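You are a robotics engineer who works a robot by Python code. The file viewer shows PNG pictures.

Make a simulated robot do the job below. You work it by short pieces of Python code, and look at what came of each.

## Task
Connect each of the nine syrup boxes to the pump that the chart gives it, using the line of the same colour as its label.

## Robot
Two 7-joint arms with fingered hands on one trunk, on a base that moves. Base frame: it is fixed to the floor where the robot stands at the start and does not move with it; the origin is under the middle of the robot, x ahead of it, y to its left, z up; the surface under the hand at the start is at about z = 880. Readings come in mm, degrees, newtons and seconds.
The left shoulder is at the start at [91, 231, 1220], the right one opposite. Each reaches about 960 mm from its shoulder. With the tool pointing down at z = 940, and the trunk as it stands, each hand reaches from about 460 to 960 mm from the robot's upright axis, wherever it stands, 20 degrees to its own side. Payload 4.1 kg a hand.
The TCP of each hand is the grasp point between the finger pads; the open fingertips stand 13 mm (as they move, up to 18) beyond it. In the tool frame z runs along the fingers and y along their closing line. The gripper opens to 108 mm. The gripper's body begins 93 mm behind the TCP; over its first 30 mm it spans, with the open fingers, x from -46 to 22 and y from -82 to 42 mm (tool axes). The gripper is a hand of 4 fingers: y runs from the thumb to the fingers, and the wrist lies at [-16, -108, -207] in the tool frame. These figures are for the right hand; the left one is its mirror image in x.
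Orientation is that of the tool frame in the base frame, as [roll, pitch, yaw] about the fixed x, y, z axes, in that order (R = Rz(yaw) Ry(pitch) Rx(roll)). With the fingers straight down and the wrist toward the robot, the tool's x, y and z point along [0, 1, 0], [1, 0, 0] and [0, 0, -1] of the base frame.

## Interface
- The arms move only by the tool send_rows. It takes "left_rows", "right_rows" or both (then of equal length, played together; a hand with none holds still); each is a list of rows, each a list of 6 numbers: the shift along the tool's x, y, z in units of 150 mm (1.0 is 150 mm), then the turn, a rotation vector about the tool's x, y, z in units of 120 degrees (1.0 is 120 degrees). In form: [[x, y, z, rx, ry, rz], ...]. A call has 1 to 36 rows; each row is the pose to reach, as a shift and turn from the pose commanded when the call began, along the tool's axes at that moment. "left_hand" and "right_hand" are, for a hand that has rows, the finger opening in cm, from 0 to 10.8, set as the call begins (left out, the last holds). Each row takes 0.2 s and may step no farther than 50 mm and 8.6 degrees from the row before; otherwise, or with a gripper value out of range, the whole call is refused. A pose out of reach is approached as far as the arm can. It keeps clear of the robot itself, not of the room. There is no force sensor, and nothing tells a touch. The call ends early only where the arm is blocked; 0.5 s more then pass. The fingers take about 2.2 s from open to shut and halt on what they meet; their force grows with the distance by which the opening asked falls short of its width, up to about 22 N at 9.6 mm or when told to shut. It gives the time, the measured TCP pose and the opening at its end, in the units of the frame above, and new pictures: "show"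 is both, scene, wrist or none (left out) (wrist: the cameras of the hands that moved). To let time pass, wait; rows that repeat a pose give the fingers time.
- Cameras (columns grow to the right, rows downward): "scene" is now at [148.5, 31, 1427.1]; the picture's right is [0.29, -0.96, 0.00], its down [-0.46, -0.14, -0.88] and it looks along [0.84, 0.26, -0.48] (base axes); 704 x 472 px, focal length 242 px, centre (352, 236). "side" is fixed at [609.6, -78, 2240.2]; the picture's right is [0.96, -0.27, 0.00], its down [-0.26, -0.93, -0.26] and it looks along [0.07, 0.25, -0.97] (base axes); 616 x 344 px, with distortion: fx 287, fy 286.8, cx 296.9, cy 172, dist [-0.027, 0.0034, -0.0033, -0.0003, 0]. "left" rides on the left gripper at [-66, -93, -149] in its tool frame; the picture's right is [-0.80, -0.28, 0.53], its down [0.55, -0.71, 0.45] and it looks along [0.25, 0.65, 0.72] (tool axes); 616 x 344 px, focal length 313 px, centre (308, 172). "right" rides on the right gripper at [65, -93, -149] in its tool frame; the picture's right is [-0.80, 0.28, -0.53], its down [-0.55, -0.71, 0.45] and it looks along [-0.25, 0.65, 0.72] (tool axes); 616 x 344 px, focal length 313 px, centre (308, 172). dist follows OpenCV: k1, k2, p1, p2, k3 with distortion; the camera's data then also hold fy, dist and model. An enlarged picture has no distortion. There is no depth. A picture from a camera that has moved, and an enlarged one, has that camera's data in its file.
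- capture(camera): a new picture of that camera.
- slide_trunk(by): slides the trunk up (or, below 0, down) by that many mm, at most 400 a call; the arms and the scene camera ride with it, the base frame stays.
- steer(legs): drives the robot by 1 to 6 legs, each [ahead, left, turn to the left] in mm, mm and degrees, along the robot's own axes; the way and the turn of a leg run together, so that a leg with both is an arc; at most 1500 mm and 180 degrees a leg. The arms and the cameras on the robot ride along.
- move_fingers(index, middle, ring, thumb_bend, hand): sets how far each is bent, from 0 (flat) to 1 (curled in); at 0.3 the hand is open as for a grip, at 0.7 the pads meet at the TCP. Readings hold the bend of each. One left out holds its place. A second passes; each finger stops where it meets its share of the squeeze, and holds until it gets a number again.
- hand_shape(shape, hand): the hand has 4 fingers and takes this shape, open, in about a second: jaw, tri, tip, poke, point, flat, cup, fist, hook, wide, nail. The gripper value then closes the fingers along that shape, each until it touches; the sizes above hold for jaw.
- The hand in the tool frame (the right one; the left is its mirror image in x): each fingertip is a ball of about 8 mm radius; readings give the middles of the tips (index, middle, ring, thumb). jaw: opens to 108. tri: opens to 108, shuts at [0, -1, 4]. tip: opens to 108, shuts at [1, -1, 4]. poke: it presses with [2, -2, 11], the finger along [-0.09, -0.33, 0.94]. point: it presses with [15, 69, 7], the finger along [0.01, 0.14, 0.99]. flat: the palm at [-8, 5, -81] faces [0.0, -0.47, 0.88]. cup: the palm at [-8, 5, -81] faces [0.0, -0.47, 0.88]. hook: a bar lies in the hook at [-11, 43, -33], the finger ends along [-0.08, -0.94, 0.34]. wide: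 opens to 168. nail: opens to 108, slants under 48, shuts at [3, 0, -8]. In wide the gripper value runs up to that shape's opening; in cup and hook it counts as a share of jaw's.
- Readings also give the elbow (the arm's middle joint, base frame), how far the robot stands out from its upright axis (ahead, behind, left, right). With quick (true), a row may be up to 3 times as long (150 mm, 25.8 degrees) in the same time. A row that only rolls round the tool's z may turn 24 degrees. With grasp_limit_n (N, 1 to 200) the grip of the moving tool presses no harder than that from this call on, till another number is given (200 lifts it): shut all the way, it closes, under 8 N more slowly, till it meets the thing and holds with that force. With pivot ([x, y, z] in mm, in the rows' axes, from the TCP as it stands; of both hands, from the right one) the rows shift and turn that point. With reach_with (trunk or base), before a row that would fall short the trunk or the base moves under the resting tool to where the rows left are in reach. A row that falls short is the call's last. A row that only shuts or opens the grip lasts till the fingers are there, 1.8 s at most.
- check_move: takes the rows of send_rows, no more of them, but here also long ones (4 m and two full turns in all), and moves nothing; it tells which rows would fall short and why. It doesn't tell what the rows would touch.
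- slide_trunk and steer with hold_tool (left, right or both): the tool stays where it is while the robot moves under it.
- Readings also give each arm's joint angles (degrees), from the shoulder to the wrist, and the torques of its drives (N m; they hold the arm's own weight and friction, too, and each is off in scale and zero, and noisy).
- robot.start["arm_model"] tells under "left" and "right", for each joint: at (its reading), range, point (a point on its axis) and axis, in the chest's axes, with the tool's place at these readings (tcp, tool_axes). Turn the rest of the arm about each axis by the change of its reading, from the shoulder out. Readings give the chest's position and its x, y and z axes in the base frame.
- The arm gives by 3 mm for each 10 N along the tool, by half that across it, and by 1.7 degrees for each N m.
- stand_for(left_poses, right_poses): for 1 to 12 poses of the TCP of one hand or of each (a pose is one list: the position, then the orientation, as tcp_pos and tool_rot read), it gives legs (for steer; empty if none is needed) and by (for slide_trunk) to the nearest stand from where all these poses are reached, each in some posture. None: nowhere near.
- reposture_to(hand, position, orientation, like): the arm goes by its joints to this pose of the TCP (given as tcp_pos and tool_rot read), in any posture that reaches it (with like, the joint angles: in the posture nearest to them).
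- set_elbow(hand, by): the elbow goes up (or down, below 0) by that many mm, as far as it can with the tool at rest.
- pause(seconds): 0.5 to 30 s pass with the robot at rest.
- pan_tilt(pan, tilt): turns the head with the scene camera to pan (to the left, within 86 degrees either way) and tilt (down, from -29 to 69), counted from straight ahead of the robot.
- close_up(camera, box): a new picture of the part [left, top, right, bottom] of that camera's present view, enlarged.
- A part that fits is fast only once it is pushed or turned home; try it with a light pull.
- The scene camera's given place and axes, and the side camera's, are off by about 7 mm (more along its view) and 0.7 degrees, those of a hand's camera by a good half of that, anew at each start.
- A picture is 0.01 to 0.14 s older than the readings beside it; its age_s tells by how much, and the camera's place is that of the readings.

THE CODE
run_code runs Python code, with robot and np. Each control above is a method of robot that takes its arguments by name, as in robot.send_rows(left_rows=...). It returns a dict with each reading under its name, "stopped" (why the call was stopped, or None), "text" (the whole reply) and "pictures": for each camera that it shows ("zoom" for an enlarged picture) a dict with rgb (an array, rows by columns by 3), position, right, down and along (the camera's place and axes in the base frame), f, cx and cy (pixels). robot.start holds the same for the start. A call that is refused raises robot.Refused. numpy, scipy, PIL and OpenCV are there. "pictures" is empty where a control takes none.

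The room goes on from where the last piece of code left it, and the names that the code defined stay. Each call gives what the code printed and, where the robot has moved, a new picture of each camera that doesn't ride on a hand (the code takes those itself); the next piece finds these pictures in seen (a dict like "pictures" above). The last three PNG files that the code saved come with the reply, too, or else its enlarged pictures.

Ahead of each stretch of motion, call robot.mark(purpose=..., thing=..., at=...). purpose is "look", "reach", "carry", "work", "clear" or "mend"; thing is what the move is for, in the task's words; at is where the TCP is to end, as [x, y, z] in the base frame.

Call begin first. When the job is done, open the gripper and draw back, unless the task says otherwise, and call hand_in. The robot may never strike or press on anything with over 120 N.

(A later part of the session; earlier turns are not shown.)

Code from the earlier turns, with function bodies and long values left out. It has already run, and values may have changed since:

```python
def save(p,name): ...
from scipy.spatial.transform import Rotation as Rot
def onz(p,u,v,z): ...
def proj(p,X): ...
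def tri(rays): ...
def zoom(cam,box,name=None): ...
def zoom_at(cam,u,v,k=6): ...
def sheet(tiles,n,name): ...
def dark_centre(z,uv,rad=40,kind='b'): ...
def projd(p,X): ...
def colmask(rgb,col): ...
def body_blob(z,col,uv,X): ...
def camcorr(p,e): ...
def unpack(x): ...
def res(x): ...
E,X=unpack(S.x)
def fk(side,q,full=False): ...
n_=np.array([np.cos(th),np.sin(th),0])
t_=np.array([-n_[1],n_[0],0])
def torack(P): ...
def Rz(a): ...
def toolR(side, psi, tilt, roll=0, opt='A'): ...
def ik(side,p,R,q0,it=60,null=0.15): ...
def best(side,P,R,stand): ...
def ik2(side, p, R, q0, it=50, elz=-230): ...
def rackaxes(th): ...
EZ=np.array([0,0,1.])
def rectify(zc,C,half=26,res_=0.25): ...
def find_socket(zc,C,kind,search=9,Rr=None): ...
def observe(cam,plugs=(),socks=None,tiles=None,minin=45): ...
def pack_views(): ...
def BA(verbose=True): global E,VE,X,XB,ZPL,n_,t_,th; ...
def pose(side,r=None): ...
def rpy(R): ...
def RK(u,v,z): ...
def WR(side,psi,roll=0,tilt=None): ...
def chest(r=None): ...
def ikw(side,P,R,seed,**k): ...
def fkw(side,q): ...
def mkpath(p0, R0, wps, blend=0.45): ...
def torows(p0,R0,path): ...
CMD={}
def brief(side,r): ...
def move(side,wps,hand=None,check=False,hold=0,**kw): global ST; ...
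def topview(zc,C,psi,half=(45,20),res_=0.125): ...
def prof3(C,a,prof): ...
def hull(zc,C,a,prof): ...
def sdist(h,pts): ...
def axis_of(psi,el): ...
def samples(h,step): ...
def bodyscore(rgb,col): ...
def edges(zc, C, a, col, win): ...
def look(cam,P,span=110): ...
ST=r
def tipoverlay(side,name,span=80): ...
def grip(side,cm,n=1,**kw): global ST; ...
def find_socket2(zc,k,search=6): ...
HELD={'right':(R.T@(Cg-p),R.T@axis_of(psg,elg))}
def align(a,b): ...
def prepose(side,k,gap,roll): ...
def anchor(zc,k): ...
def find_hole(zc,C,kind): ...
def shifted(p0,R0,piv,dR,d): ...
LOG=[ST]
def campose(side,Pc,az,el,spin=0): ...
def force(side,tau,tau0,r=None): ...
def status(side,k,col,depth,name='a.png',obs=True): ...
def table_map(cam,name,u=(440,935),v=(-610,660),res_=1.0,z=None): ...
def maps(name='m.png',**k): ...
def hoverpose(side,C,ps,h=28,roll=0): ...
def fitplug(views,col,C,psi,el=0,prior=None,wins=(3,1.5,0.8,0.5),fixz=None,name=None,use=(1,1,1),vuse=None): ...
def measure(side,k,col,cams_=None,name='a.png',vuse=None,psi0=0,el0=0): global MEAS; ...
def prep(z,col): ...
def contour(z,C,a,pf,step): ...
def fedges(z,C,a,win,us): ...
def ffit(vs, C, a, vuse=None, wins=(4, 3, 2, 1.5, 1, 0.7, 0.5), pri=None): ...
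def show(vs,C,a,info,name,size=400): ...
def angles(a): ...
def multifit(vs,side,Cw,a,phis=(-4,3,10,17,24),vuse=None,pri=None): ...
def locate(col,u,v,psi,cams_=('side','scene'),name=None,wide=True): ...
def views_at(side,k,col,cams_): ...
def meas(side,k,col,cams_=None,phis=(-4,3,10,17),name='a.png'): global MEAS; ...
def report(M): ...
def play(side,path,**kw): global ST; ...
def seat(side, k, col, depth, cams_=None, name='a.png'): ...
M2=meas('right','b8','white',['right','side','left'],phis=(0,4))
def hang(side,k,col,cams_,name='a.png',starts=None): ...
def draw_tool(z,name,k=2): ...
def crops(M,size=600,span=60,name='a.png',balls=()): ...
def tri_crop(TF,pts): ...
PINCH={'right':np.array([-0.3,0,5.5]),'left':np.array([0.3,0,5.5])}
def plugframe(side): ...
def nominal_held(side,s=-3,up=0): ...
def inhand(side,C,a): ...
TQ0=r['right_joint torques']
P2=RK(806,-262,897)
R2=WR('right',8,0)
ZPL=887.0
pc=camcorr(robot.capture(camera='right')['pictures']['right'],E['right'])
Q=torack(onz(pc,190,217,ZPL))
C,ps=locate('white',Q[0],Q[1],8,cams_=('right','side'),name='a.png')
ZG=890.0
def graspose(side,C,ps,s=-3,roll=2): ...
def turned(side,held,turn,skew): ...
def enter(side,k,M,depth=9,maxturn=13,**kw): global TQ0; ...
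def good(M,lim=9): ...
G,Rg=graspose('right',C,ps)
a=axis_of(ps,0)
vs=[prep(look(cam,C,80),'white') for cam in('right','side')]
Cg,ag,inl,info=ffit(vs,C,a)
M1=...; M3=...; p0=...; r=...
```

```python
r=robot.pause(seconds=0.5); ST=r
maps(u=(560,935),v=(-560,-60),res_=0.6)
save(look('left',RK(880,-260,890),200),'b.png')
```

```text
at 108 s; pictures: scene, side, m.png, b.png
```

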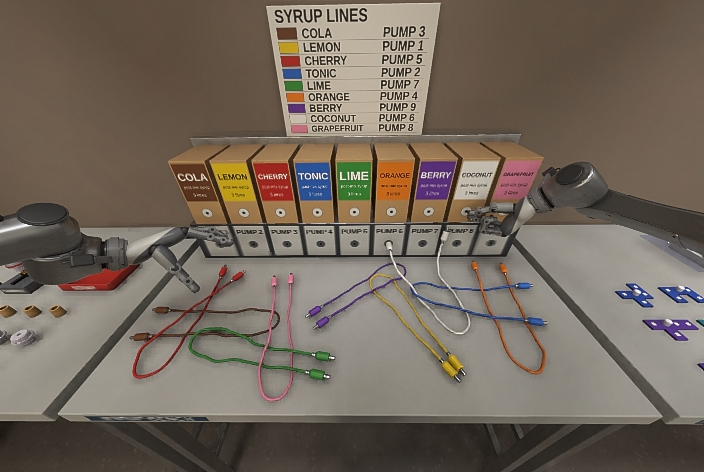

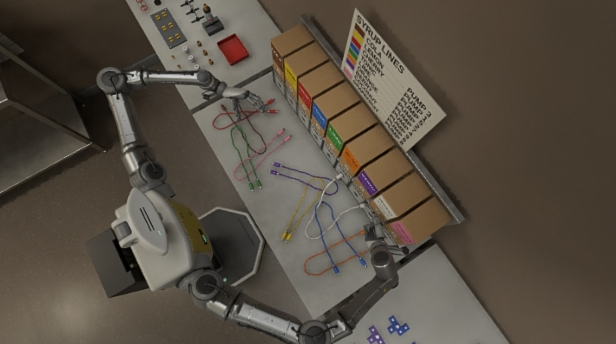

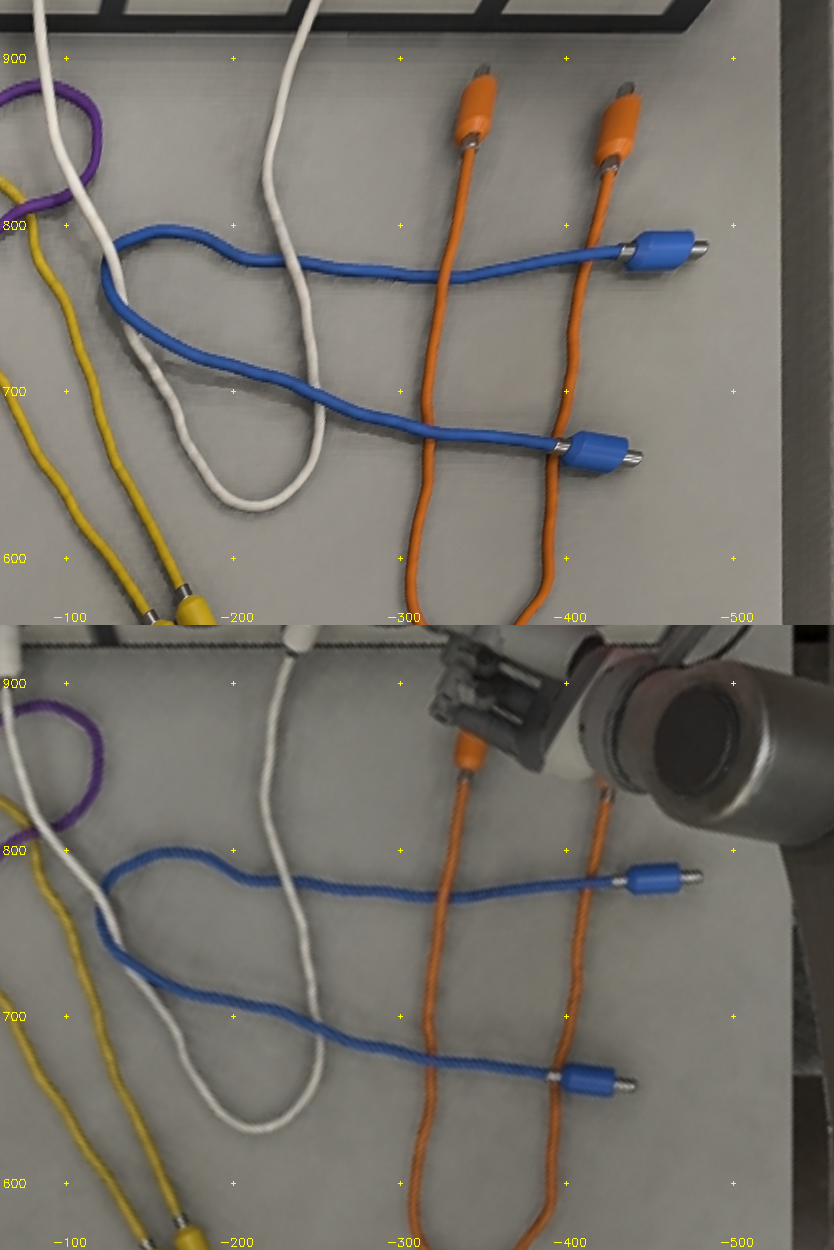

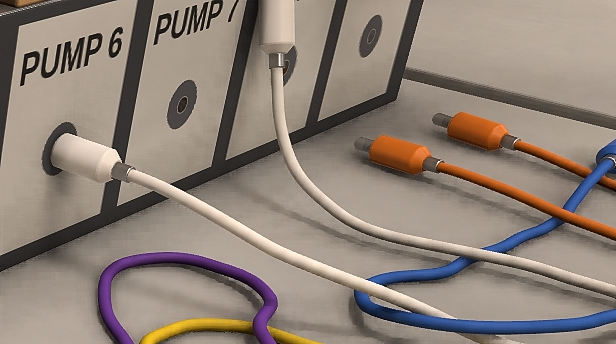

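```python
Q=RK(913,-242,975)
vs=[]
for c in('side','left','scene'):
    z,f=anchor(look(c,Q-EZ*15,130),'p8' if c!='left' else 'p7'); vs.append(prep(z,'white'))
out=[ffit(vs,Q+RK(0,dv,dz),axis_of(-90,el),wins=(5,4,3,2,1.5,1,.7,.5)) for dv in(-6,0,6) for dz in(-8,0,8,16) for el in(80,70)]
C,a,inl,info=max(out,key=lambda o:sum(o[2])); print(torack(C),torack(a),inl); show(vs,C,a,info,'a.png')
```

```text
socket p8 off [-0.07 -0.85] r 13.94 inl 48
  socket p7 off [2.28 1.69] r 14.17 inl 72
  socket p8 off [0.03 0.09] r 14.13 inl 72
[ 911.697 -242.779  975.223] [ 0.062 -0.121  0.991] [33, 88, 90]
at 108 s; pictures: a.png
```

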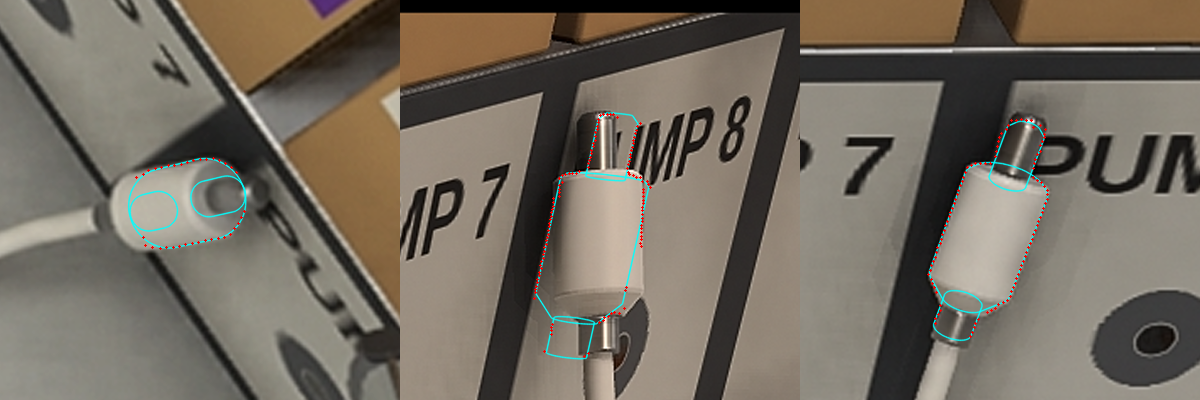

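```python
Cc=RK(812,-222,ZPL); G,Rg=graspose('right',Cc,10,s=0); G[2]=891.5
p0,R0=CMD['right']; a=axis_of(10,0)
wps=[(p0+RK(-55,0,-30),WR('right',5,55),30),(G+EZ*40-a*8,Rg,35),(G+EZ*10,Rg,15),(G,Rg,6)]
move('right',wps,check=True)
robot.mark(purpose='mend',thing='white plug leaning on the panel: lay it down by its line',at=G.round().tolist())
r=move('right',wps,hand=2.6)
save(robot.capture(camera='right')['pictures']['right'],'a.png')
r=grip('right',0.0,n=4,grasp_limit_n=8)
r=move('right',[(G+RK(-20,-2,5),Rg,9),(G+RK(-80,-12,7),Rg,11)])
save(robot.capture(camera='right')['pictures']['right'],'b.png')
```

```text
15 every row is in reach
right fingertips at the last pose, as now bent (base frame): [[844.0, 18.0, 889.0], [801.0, 4.0, 926.0], [782.0, 0.0, 922.0], [838.0, 28.0, 890.0]]
right t 111.6 rack [ 808.1 -222.1  893.1] open 25.6 q [88, 54, -103, 106, -138, 83, -2] elbow [ 556. -392. 1255.] stopped None
   meas-cmd [-0.8  0.6  1.6] [-0.14 -0.21  0.06]
right t 112.9 rack [ 807.1 -222.1  893.8] open 0.0 q [88, 54, -103, 106, -138, 83, -2] elbow [ 556. -392. 1255.] stopped None
   meas-cmd [-1.7  0.6  2.3] [-0.08  0.04  0.19]
   tips [0.5, 7.3, 5.1] [0.5, -11.6, 4.0]
right t 115.1 rack [ 728.4 -234.6  899.2] open 0.0 q [87, 58, -104, 121, -140, 91, 6] elbow [ 539. -423. 1259.] stopped None
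   meas-cmd [-0.5  0.1  0.7] [-0.01  0.07  0.15]
at 115 s; pictures: scene, side, a.png, b.png
```

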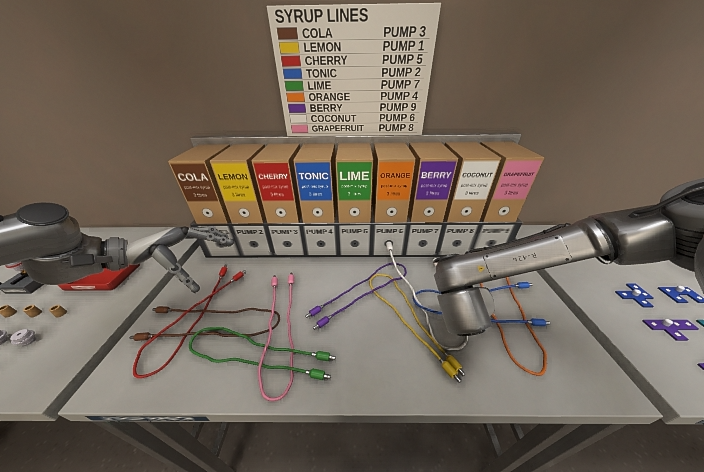

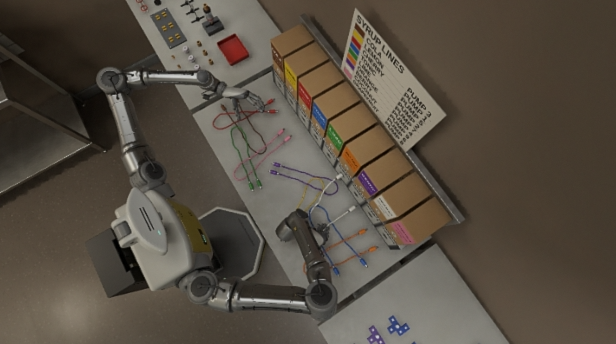

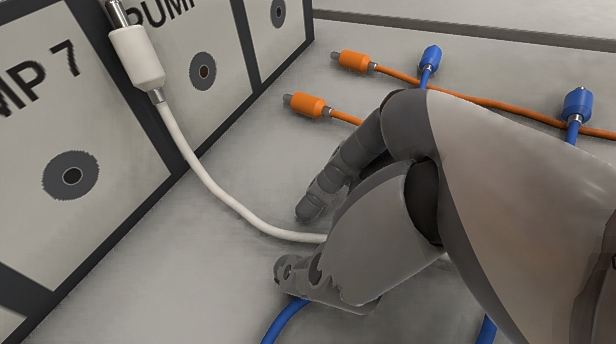

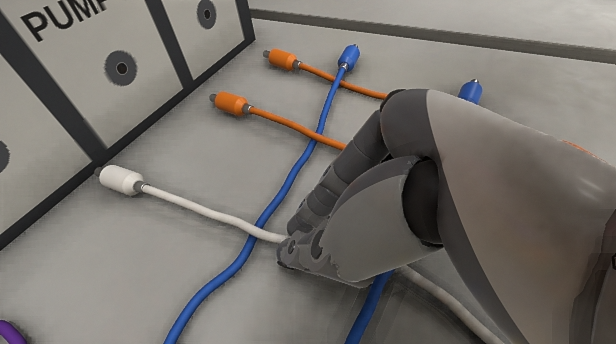

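```python
r=grip('right',3.0,grasp_limit_n=200)
pc=camcorr(robot.capture(camera='right')['pictures']['right'],E['right'])
Q=torack(onz(pc,119,179,ZPL)); print(Q)
C,ps=locate('white',Q[0],Q[1],-3,cams_=('right','side'),name='a.png')
```

```text
right t 116.3 rack [ 728.4 -234.5  899.1] open 32.0 q [87, 58, -104, 121, -140, 91, 6] elbow [ 539. -423. 1259.] stopped None
   meas-cmd [-0.4  0.2  0.6] [-0.08  0.04  0.19]
   tips [0.3, 21.9, 4.3] [-1.5, -24.1, 2.7]
[ 885.825 -223.42   887.   ]
white [ 894.  -226.3  886.8] 7.7 inliers [120, 61]
at 116 s; pictures: scene, side, a.png
```

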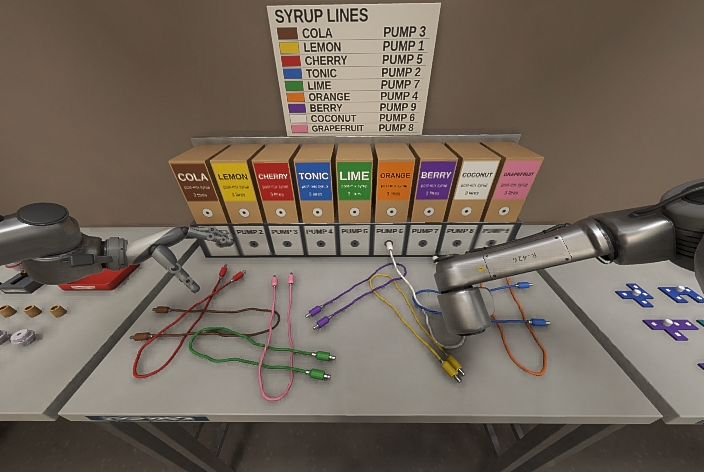

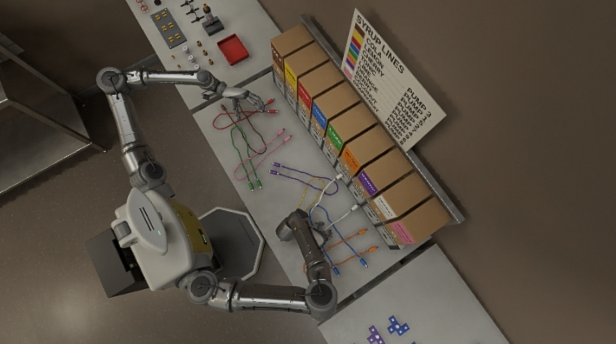

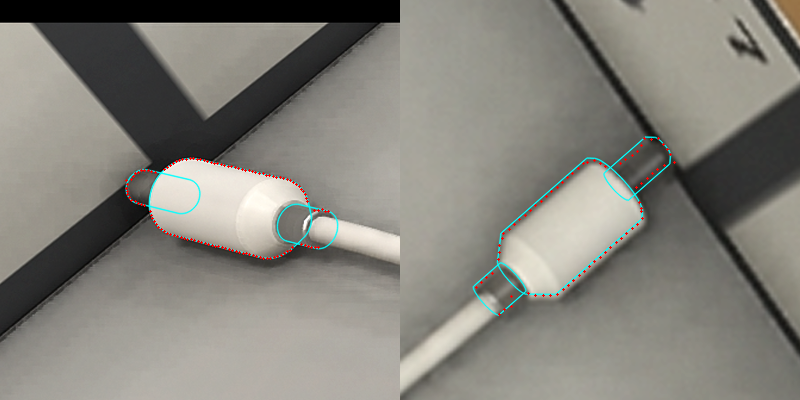

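```python
ZG=887.3
G,Rg=graspose('right',C,ps,s=-4,roll=4); p0,R0=CMD['right']; a=axis_of(ps,0); G=G-t_*0.5
robot.mark(purpose='reach',thing='second white plug (coconut)',at=G.round().tolist())
TQ0=None
r=move('right',[(p0+a*30+EZ*28,Rg,25),(G-a*30+EZ*30,Rg,35),(G+EZ*14-a*2,Rg,18)]); TQ0=r['right_joint torques']
r=play('right',[(G+EZ*7,Rg),(G+EZ*2,Rg),(G,Rg)])
r=grip('right',0.0,n=3); LOG.append(r); print(force('right',r['right_joint torques'],TQ0))
vs=[prep(look(cam,C,80),'white') for cam in('right','side')]
Cg,ag,inl,info=ffit(vs,C,a); print(torack(Cg),inl,inhand('right',Cg,ag)); show(vs,Cg,ag,info,'a.png')
```

```text
right t 118.3 rack [ 884.8 -227.4  900.8] open 32.1 q [88, 51, -100, 90, -133, 75, -11] elbow [ 568. -381. 1246.] stopped None
   meas-cmd [-0.   1.  -0.3] [-0.1  -0.05  0.18]
right t 119.4 rack [ 885.6 -228.9  893.6] open 30.8 q [87, 50, -100, 88, -134, 75, -11] elbow [ 568. -376. 1238.] stopped None
   meas-cmd [-1.2 -0.8  6.5] [-0.2  -0.63 -0.07]
   tips [[0.9, 20.7, 3.7], [-1.5, -24.1, 2.7]] force [  2.3   3.3 -15. ]
right t 121.3 rack [ 886.2 -229.   891.3] open 13.6 q [86, 50, -100, 88, -134, 75, -11] elbow [ 568. -375. 1239.] stopped None
   meas-cmd [-0.6 -1.   4.2] [-0.02 -0.45 -0.08]
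   tips [3.8, 15.3, 4.7] [1.6, -11.8, 3.4]
[  1.9   2.7 -11.3]
[ 894.141 -228.339  884.708] [111, 53] vs pinch along,up,y [ 4.7 -2.1  0.8] turned 1.9 skew -4.6
at 121 s; pictures: scene, side, a.png
```

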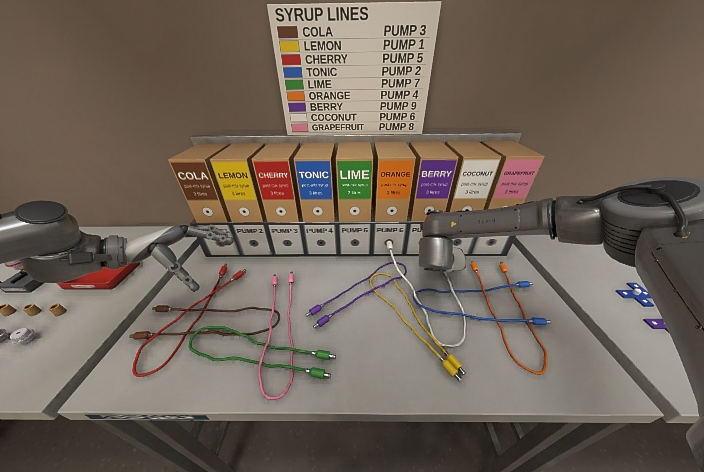

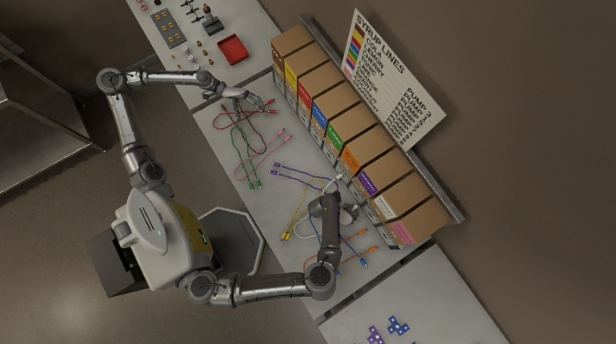

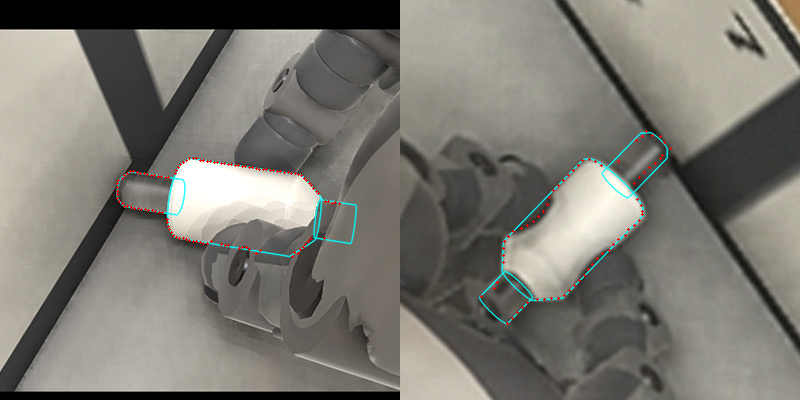

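```python
def tiperr(M): return torack(M['C']+M['a']*29-X[M['k']])
def good(M,lim=9):
    e=tiperr(M); return len(M['inl'])>=2 and sum(M['inl'])>140 and sorted(M['inl'])[-2]>42 and np.hypot(e[1],e[2])<lim and -22<e[0]<0.5
def nearer(side,k,M,gap=2.3,maxturn=13,minang=4.5):
    global TQ0
    TQ0=ST[side+'_joint torques']
    p0,R0=CMD[side]; C,a=M['C'],M['a']; tip=C+a*29
    A,U=plugframe(side); at=pose(side)[1].T@a; tn=np.degrees(np.arctan2(at@U,at@A))
    if tn>maxturn: a=Rot.from_rotvec(R0@np.cross(U,A)*np.radians(tn-maxturn)).apply(a)
    V=Rot.from_matrix(align(a,n_)).as_rotvec(); ang=np.degrees(np.linalg.norm(V))
    if ang<minang: V*=0; ang=0
    d=X[k]-n_*gap-tip; n1=max(1,int(np.ceil(ang/8)),int(np.ceil(np.linalg.norm(d)/9)))
    return play(side,[shifted(p0,R0,tip,Rot.from_rotvec(V*f).as_matrix(),d*f) for f in np.linspace(0,1,n1+1)[1:]])
def stamp(side,M): M['t']=ST['time_s']; M['at']=pose(side)[1].T@M['a']; return M
def go_in(side,k,M1,M2,depth=5.5,lead=0.8,**kw):
    global TQ0
    TQ0=ST[side+'_joint torques']; p0,R0=CMD[side]
    vel=R0@(M2['at']-M1['at'])*33/max(M2['t']-M1['t'],0.8); vel-=n_*(vel@n_); s=np.linalg.norm(vel)
    if s>1.3: vel*=1.3/s
    e=X[k]-(M2['C']+M2['a']*29)-vel*lead; gap=e@n_; lat=e-n_*gap; M2['ff']=torack(vel)
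    return play(side,[(p0+lat+n_*d,R0) for d in(min(gap*0.3,gap-1),gap+1.5,gap+(1.5+depth)/2,gap+depth)],**kw)
def plug_in(side,k,col,cams_,label):
    global M1,M2,M3
    M2=M3=None
    M1=stamp(side,meas(side,k,col,cams_,phis=(-6,0,6),name='a.png'))
    if good(M1):
        robot.mark(purpose='work',thing=label,at=(X[k]-n_*22).round().tolist())
        nearer(side,k,M1)
        M2=stamp(side,meas(side,k,col,cams_,phis=(0,3),name='b.png'))
        if good(M2,3.5):
            go_in(side,k,M1,M2)
            M3=hang(side,k,col,[c for c in cams_ if c!=side or len(cams_)<4],starts=[(ps_,el_,d) for d in(1,5) for ps_,el_ in((0,0),angles(M2['a']))],name='c.png')
    report(M1)
    if M2: report(M2); print('ff',M2.get('ff'))
HELD['right']=turned('right',nominal_held('right',-4.3,-1.5),9,-4); HELD['right'][0][1]+=1.5
Pi,Ri=prepose('right','b8',8,80); p0,R0=CMD['right']
robot.mark(purpose='carry',thing='second white plug to the coconut box',at=(Pi+n_*22).round().tolist())
r=move('right',[(p0+EZ*52-n_*14,WR('right',8,26),28),(np.r_[(p0*0.3+Pi*0.7)[:2],p0[2]+112]-n_*8,WR('right',8,60),35),(Pi,Ri,30)],grasp_limit_n=15); LOG.append(r); print(r['right_fingertips'][::3])
plug_in('right','b8','white',['right','side','left','scene'],'push the white plug into the coconut box')
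```

```text
right t 124.0 rack [ 881.7 -298.7 1060.2] open 12.8 q [66, 75, -70, 70, -47, 57, -66] elbow [ 444. -517. 1214.] stopped None
   meas-cmd [ 1.3  0.4 -0.3] [-0.34  0.21 -0.2 ]
[[2.1, 14.8, 3.2], [1.6, -11.8, 3.4]]
right t 125.3 rack [ 886.2 -300.7 1063.7] open 13.7 q [68, 75, -73, 70, -46, 57, -66] elbow [ 445. -513. 1221.] stopped None
   meas-cmd [ 0.6 -0.1 -0.8] [-0.17  0.07 -0.19]
   tips [[0.8, 15.0, 4.1], [-0.9, -12.1, 2.8]] force [ 0.2 -0.1 -0.2]
['right[-5.4  0.6]/72', 'side[0.1 0.3]/41', 'left[2.1 2.1]/71', 'scene[ 0.1 -0. ]/58']
tip-socket [-7.5  1.5 -4. ] yaw,pitch [ 2.  -0.6] inl [112, 73, 145, 78] vs pinch along,up,y [ 4.  -1.6  4.6] turned 6.8 skew -4.1
['right[-4.7 -0.8]/65', 'side[ 0.2 -0. ]/47', 'left[2.  2.1]/66', 'scene[ 0. -0.]/54']
tip-socket [-3.  -5.3  3.3] yaw,pitch [-11.4   3.4] inl [109, 63, 130, 62] vs pinch along,up,y [ 4.8 -3.2  2.5] turned 20.7 skew -5.4
ff None
at 126 s; pictures: scene, side, a.png, b.png
```

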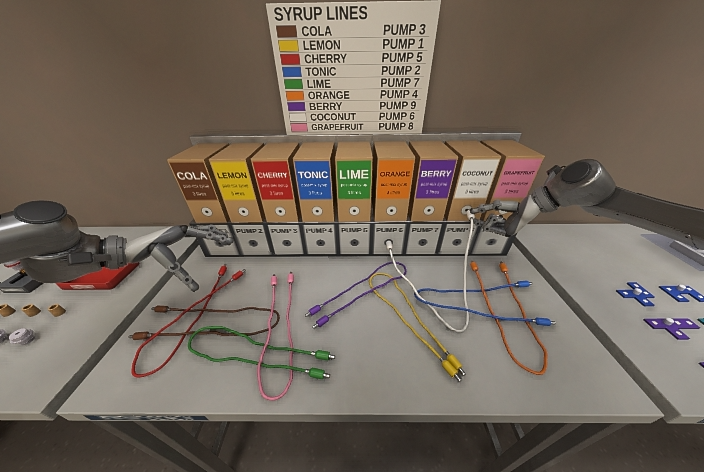

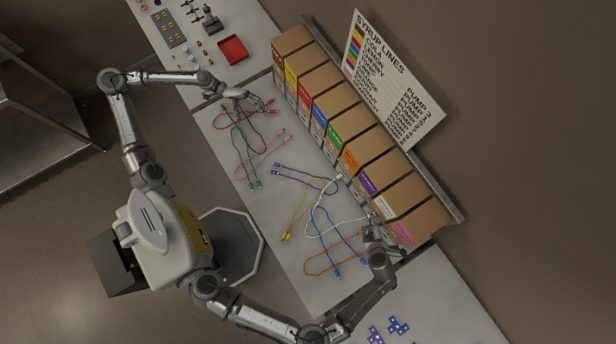

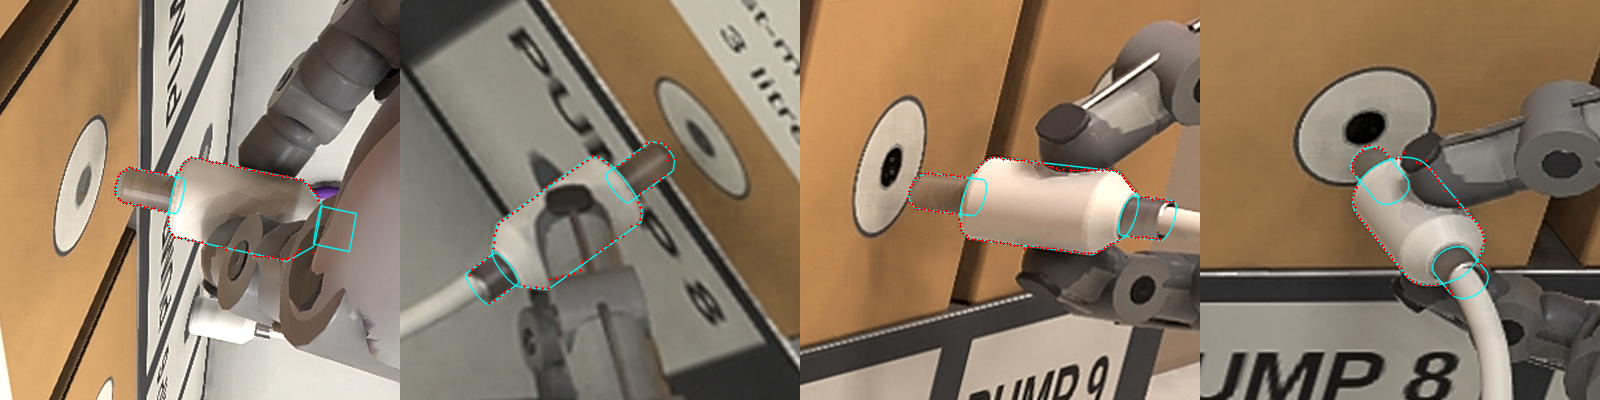

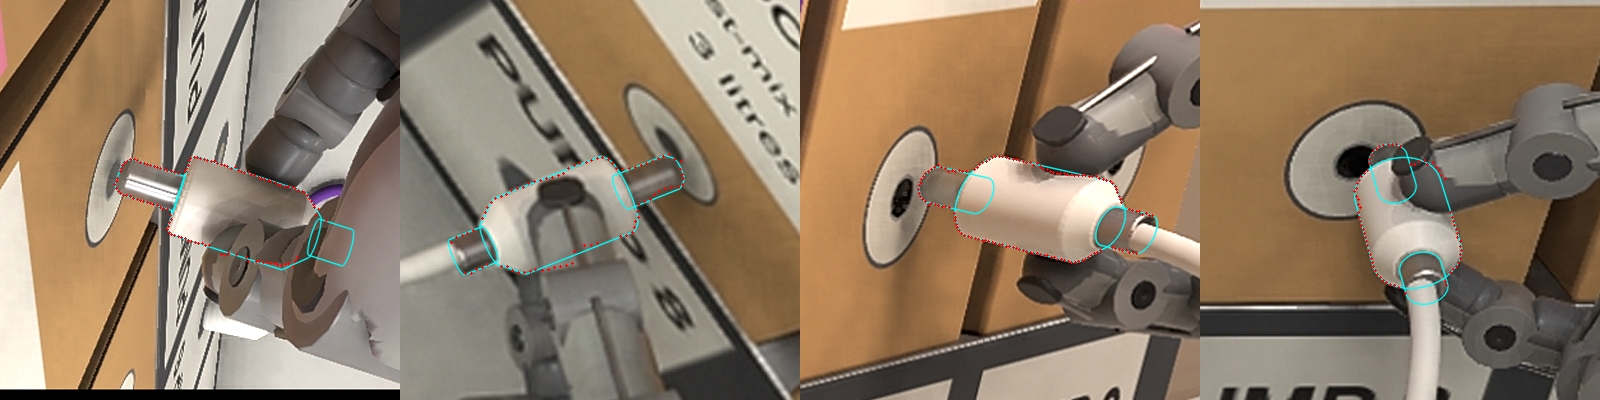

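```python
cams4=['right','side','left','scene']
Ma=M2
Mb=meas('right','b8','white',cams4,phis=(0,6,12),name='a.png'); Mb['at']=pose('right')[1].T@Mb['a']
Mc=Md=None
if good(Mb,14):
    r=nearer('right','b8',Mb,gap=2.5,minang=99); Mb['t']=r['time_s']-1.0
    Mc=stamp('right',meas('right','b8','white',cams4,phis=(0,5),name='b.png'))
    if good(Mc,3.5) and abs(angles(Mc['a'])[0])<24:
        go_in('right','b8',Mb,Mc,depth=2.8)
        Md=hang('right','b8','white',['side','left','scene'],starts=[(*angles(Mc['a']),d) for d in(0,3)],name='c.png')
report(Mb)
if Mc: report(Mc); print(Mc.get('ff'))
```

```text
['right[-4.6 -1. ]/72', 'side[-0.1 -0.1]/37', 'left[1.8 2.1]/72', 'scene[ 0.1 -0.1]/63']
tip-socket [-2.8 -3.2  2.6] yaw,pitch [-6.5  2.1] inl [44, 33, 32, 38] vs pinch along,up,y [ 4.5 -2.8  2.5] turned 15.6 skew -5.0
at 128 s; pictures: a.png
```

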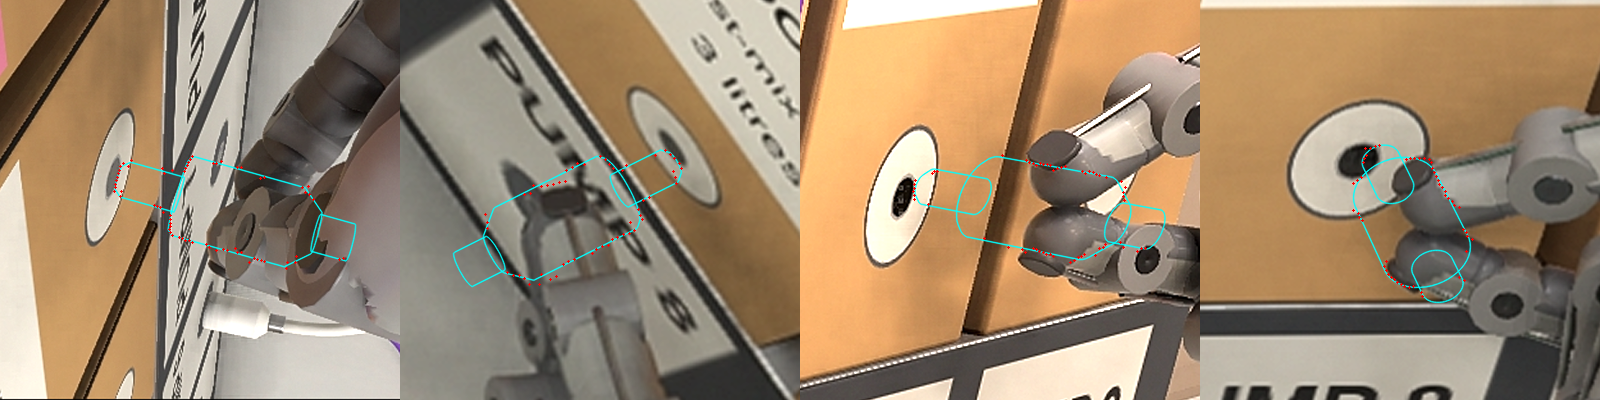

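```python
robot.mark(purpose='mend',thing='fallen white plug: change to the nail pinch',at=pose('right')[0].round().tolist())
p0,R0=CMD['right']
r=move('right',[(p0+RK(-45,0,-10),R0,20)],hand=3.0,grasp_limit_n=200)
r=robot.hand_shape(shape='nail',hand='right'); ST=r; print(r['right_opening'],r['right_fingertips'],r['right_bend'])
r=grip('right',2.8); print(r['right_fingertips'])
p,R=pose('right'); Q=p+R@np.array([-10,0,-30.])
HV={c:look(c,Q,130) for c in('left','side')}
for c in HV: HV[c],f=anchor(HV[c],'b8'); draw_tool(HV[c],c+'.png')
maps(u=(560,935),v=(-560,-60),res_=0.6)
```

```text
right t 129.1 rack [ 840.8 -300.7 1055. ] open 29.5 q [63, 81, -72, 80, -46, 52, -64] elbow [ 406. -538. 1226.] stopped None
   meas-cmd [ 0.2 -0.1  0.5] [-0.17  0.07 -0.19]
106.0 [[-0.2, 59.4, 3.7], [-9.0, -4.3, -50.7], [-27.3, -6.3, -59.4], [-7.9, -59.8, 2.5]] [0.31, 0.93, 0.95, 0.29]
right t 132.2 rack [ 840.9 -300.6 1054.9] open 25.4 q [63, 81, -72, 80, -46, 53, -64] elbow [ 406. -538. 1226.] stopped None
   meas-cmd [ 0.3 -0.   0.4] [-0.17  0.07 -0.19]
   tips [1.9, 18.5, -8.6] [0.0, -22.6, -8.9]
[[1.9, 18.5, -8.6], [-8.7, -3.8, -51.8], [-26.6, -8.5, -59.7], [0.0, -22.6, -8.9]]
  socket b8 off [1.79 2.41] r 15.85 inl 24
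  socket b8 off [ 0.48 -0.42] r 16.32 inl 45
at 132 s; pictures: scene, side, left.png, side.png, m.png
```

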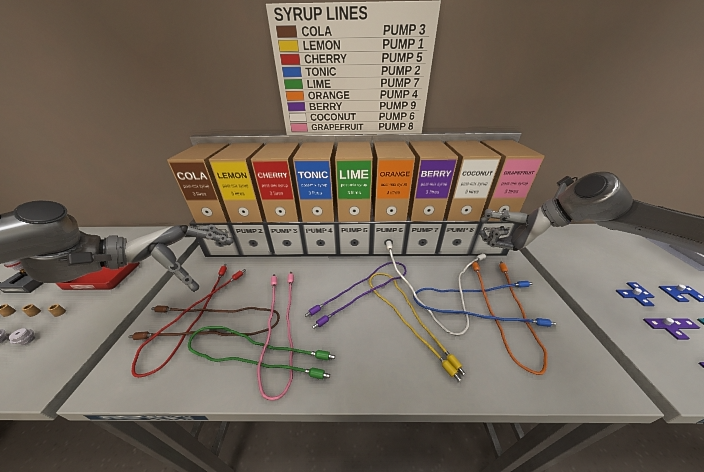

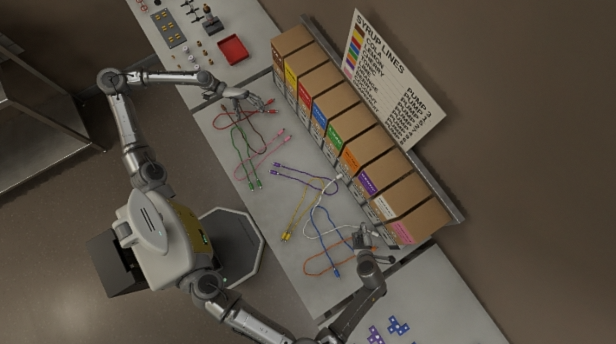

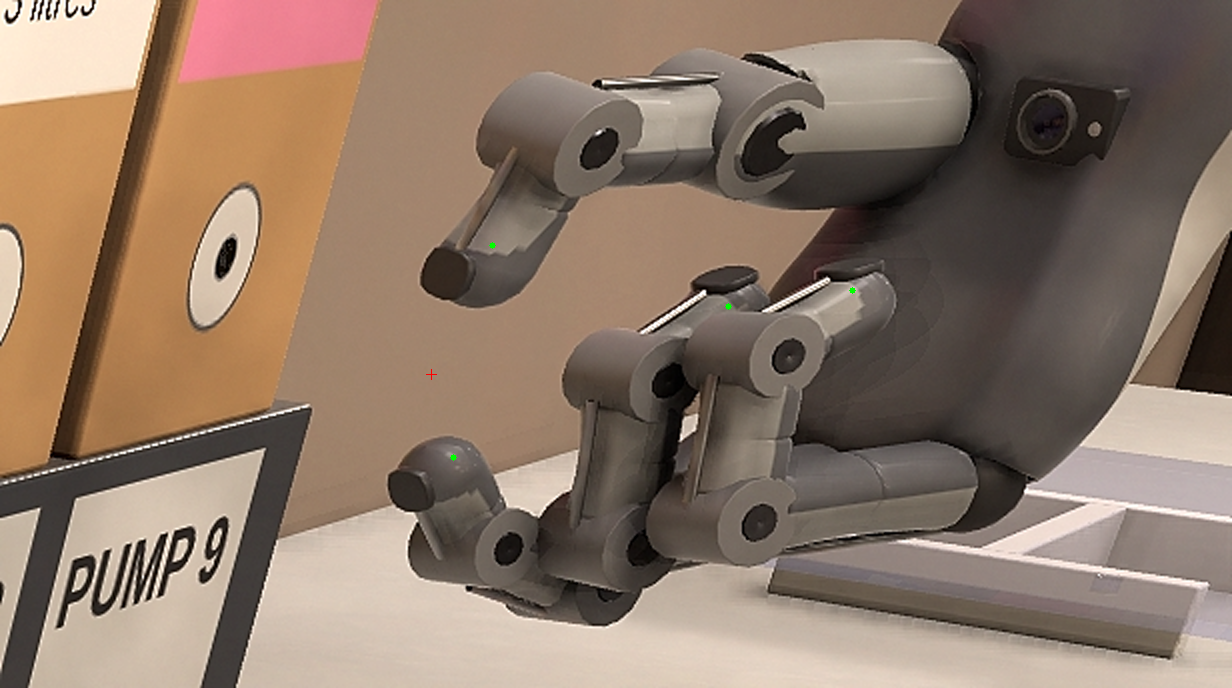

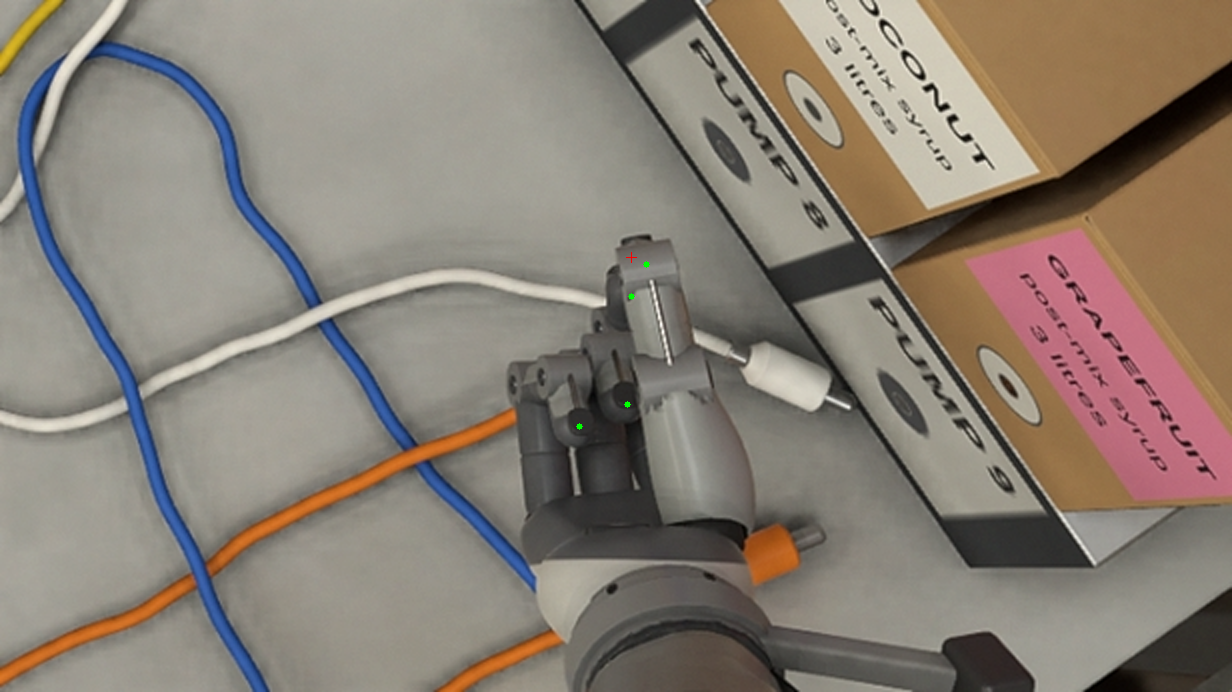

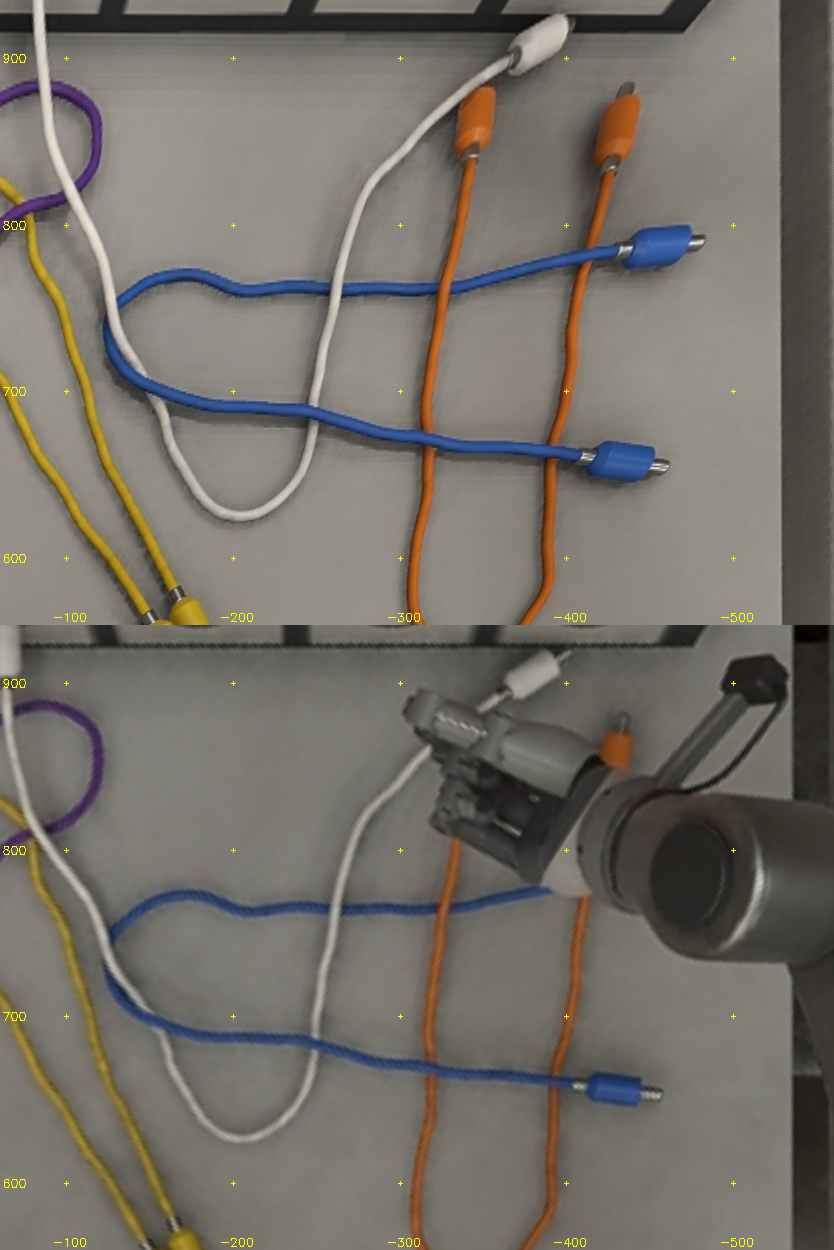

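```python
TILT=32
PINCH={'right':np.array([1.0,-1.5,-8.5]),'left':np.array([-1.0,-1.5,-8.5])}
ZG=883.0
Cc=RK(824,-280,ZPL); G,Rg=graspose('right',Cc,-28,s=0,roll=0); a=axis_of(-28,0)
p0,R0=CMD['right']
wps=[(G+EZ*105-n_*15,WR('right',-12,42),35),(G+EZ*35-a*8,Rg,30),(G+EZ*9,Rg,14)]
move('right',wps,check=True)
robot.mark(purpose='mend',thing='fallen white plug: draw it away from the rack by its line',at=G.round().tolist())
r=move('right',wps); TQ0=r['right_joint torques']
r=play('right',[(G+EZ*4,Rg),(G,Rg)])
save(look('right',Cc,130),'a.png'); save(look('left',Cc,130),'b.png')
```

```text
14 every row is in reach
right fingertips at the last pose, as now bent (base frame): [[867.0, -50.0, 900.0], [839.0, -21.0, 931.0], [821.0, -14.0, 928.0], [872.0, -10.0, 899.0]]
right t 136.1 rack [ 826.1 -282.5  892.1] open 27.3 q [87, 45, -102, 78, -113, 96, 1] elbow [ 584. -348. 1237.] stopped None
   meas-cmd [-0.4  0.6  0.1] [-0.35 -0.03  0.2 ]
right t 136.9 rack [ 826.3 -281.2  881.9] open 27.3 q [87, 44, -102, 77, -113, 96, 2] elbow [ 585. -344. 1229.] stopped None
   meas-cmd [-0.2  1.9 -1.1] [-0.35 -0.03  0.2 ]
   tips [[1.1, 21.9, -7.4], [0.1, -20.7, -8.6]] force [-0.7  0.3 -0.1]
at 137 s; pictures: scene, side, a.png, b.png
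```

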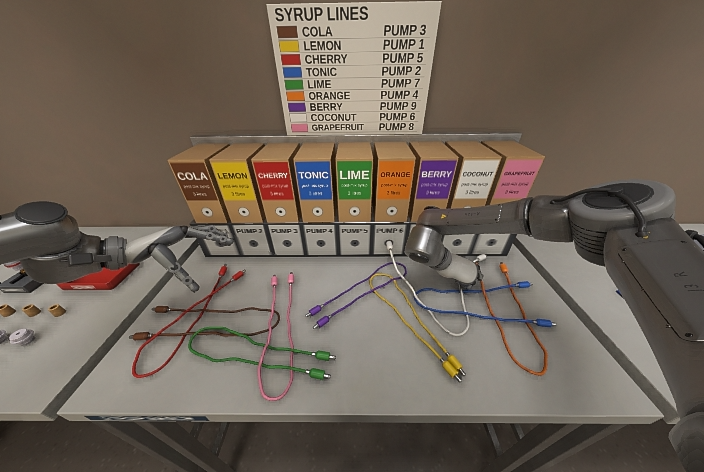

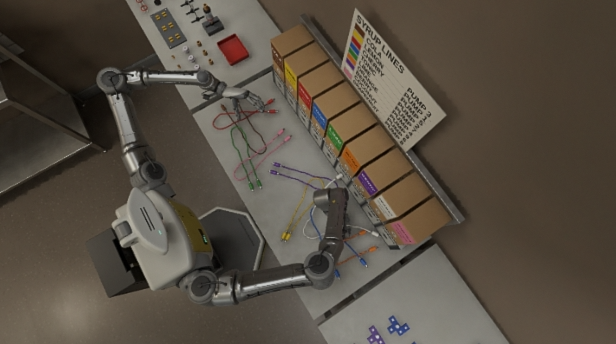

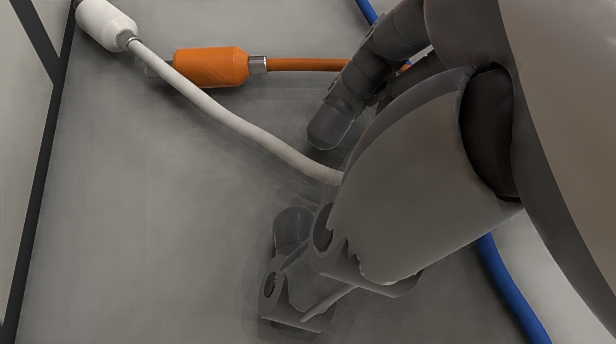

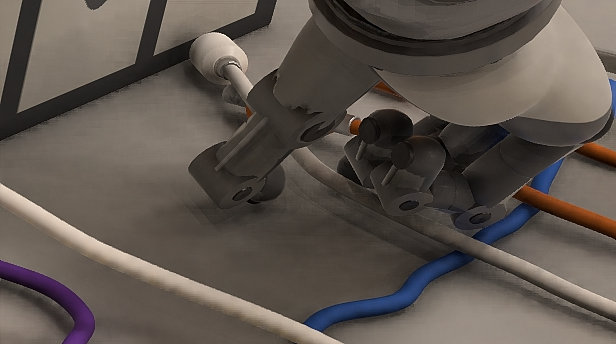

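```python
p0,R0=CMD['right']
r=play('right',[(p0-EZ*3.5,R0)])
zc_=pose('right')[0][2]
r=move('right',[(p0-EZ*1.5,R0,5)],hand=0.0,hold=5,grasp_limit_n=6); print(r['right_fingertips'][::3])
P2=RK(755,-243,888); R2=WR('right',6,0)
r=move('right',[(p0+RK(-22,14,4),WR('right',-18,0),11),(P2,R2,14)]); print(r['right_fingertips'][::3])
save(robot.capture(camera='right')['pictures']['right'],'a.png')
```

```text
right t 137.6 rack [ 826.7 -281.6  882.8] open 27.9 q [86, 44, -102, 77, -113, 96, 2] elbow [ 585. -346. 1228.] stopped None
   meas-cmd [0.2 1.4 3.3] [-0.1  -0.08  0.26]
   tips [[1.1, 21.9, -7.4], [0.1, -20.7, -8.6]] force [-0.7 -1.1 -6.6]
right t 139.3 rack [ 826.2 -284.1  881.8] open 0.0 q [87, 45, -102, 77, -113, 96, 2] elbow [ 585. -346. 1228.] stopped None
   meas-cmd [-0.4 -1.   0.3] [-0.25  0.05  0.26]
[[3.8, 7.2, -6.1], [1.8, -10.8, -9.1]]
right t 141.4 rack [ 755.4 -243.3  887.4] open 0.7 q [92, 54, -109, 111, -129, 86, 0] elbow [ 554. -393. 1275.] stopped None
   meas-cmd [ 0.4 -0.3 -0.6] [ 0.16 -0.15  0.07]
[[2.7, 8.1, -7.8], [1.8, -10.8, -9.1]]
at 141 s; pictures: scene, side, a.png
```

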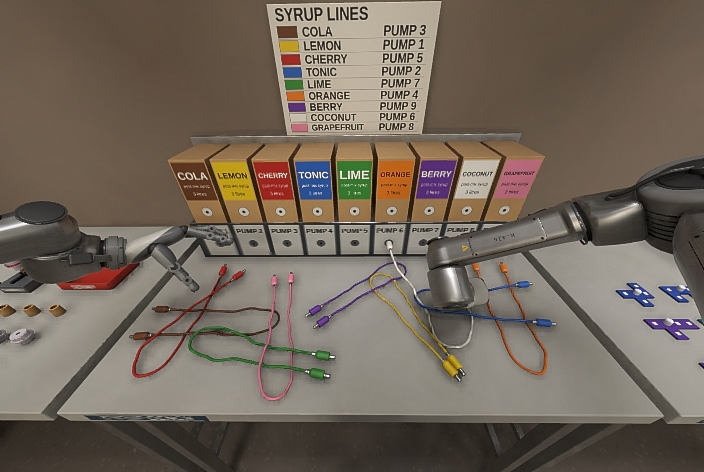

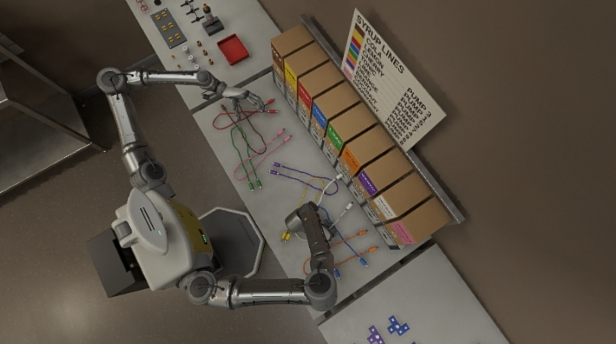

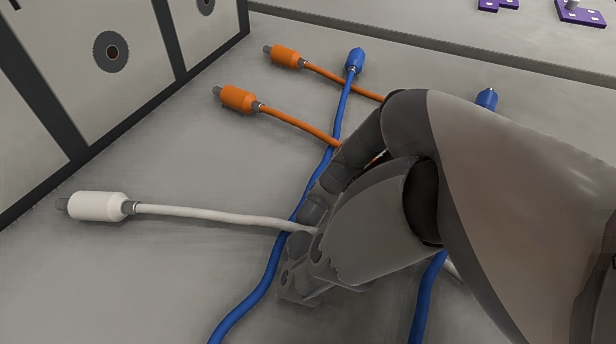

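```python
r=grip('right',2.9,grasp_limit_n=200)
pc=camcorr(robot.capture(camera='right')['pictures']['right'],E['right']); save(pc,'b.png')
Q=torack(onz(pc,88,200,ZPL)); print(Q)
C,ps=locate('white',Q[0],Q[1],14,cams_=('right','side'),name='a.png')
```

```text
right t 142.3 rack [ 755.4 -243.5  887.7] open 29.5 q [92, 54, -109, 111, -129, 86, 0] elbow [ 554. -393. 1275.] stopped None
   meas-cmd [ 0.4 -0.5 -0.3] [ 0.12 -0.06 -0.13]
   tips [1.0, 22.9, -7.0] [-0.7, -23.6, -8.7]
[ 885.943 -209.142  887.   ]
white [ 894.2 -212.8  886.7] 18.9 inliers [146, 55]
at 142 s; pictures: scene, side, b.png, a.png
```

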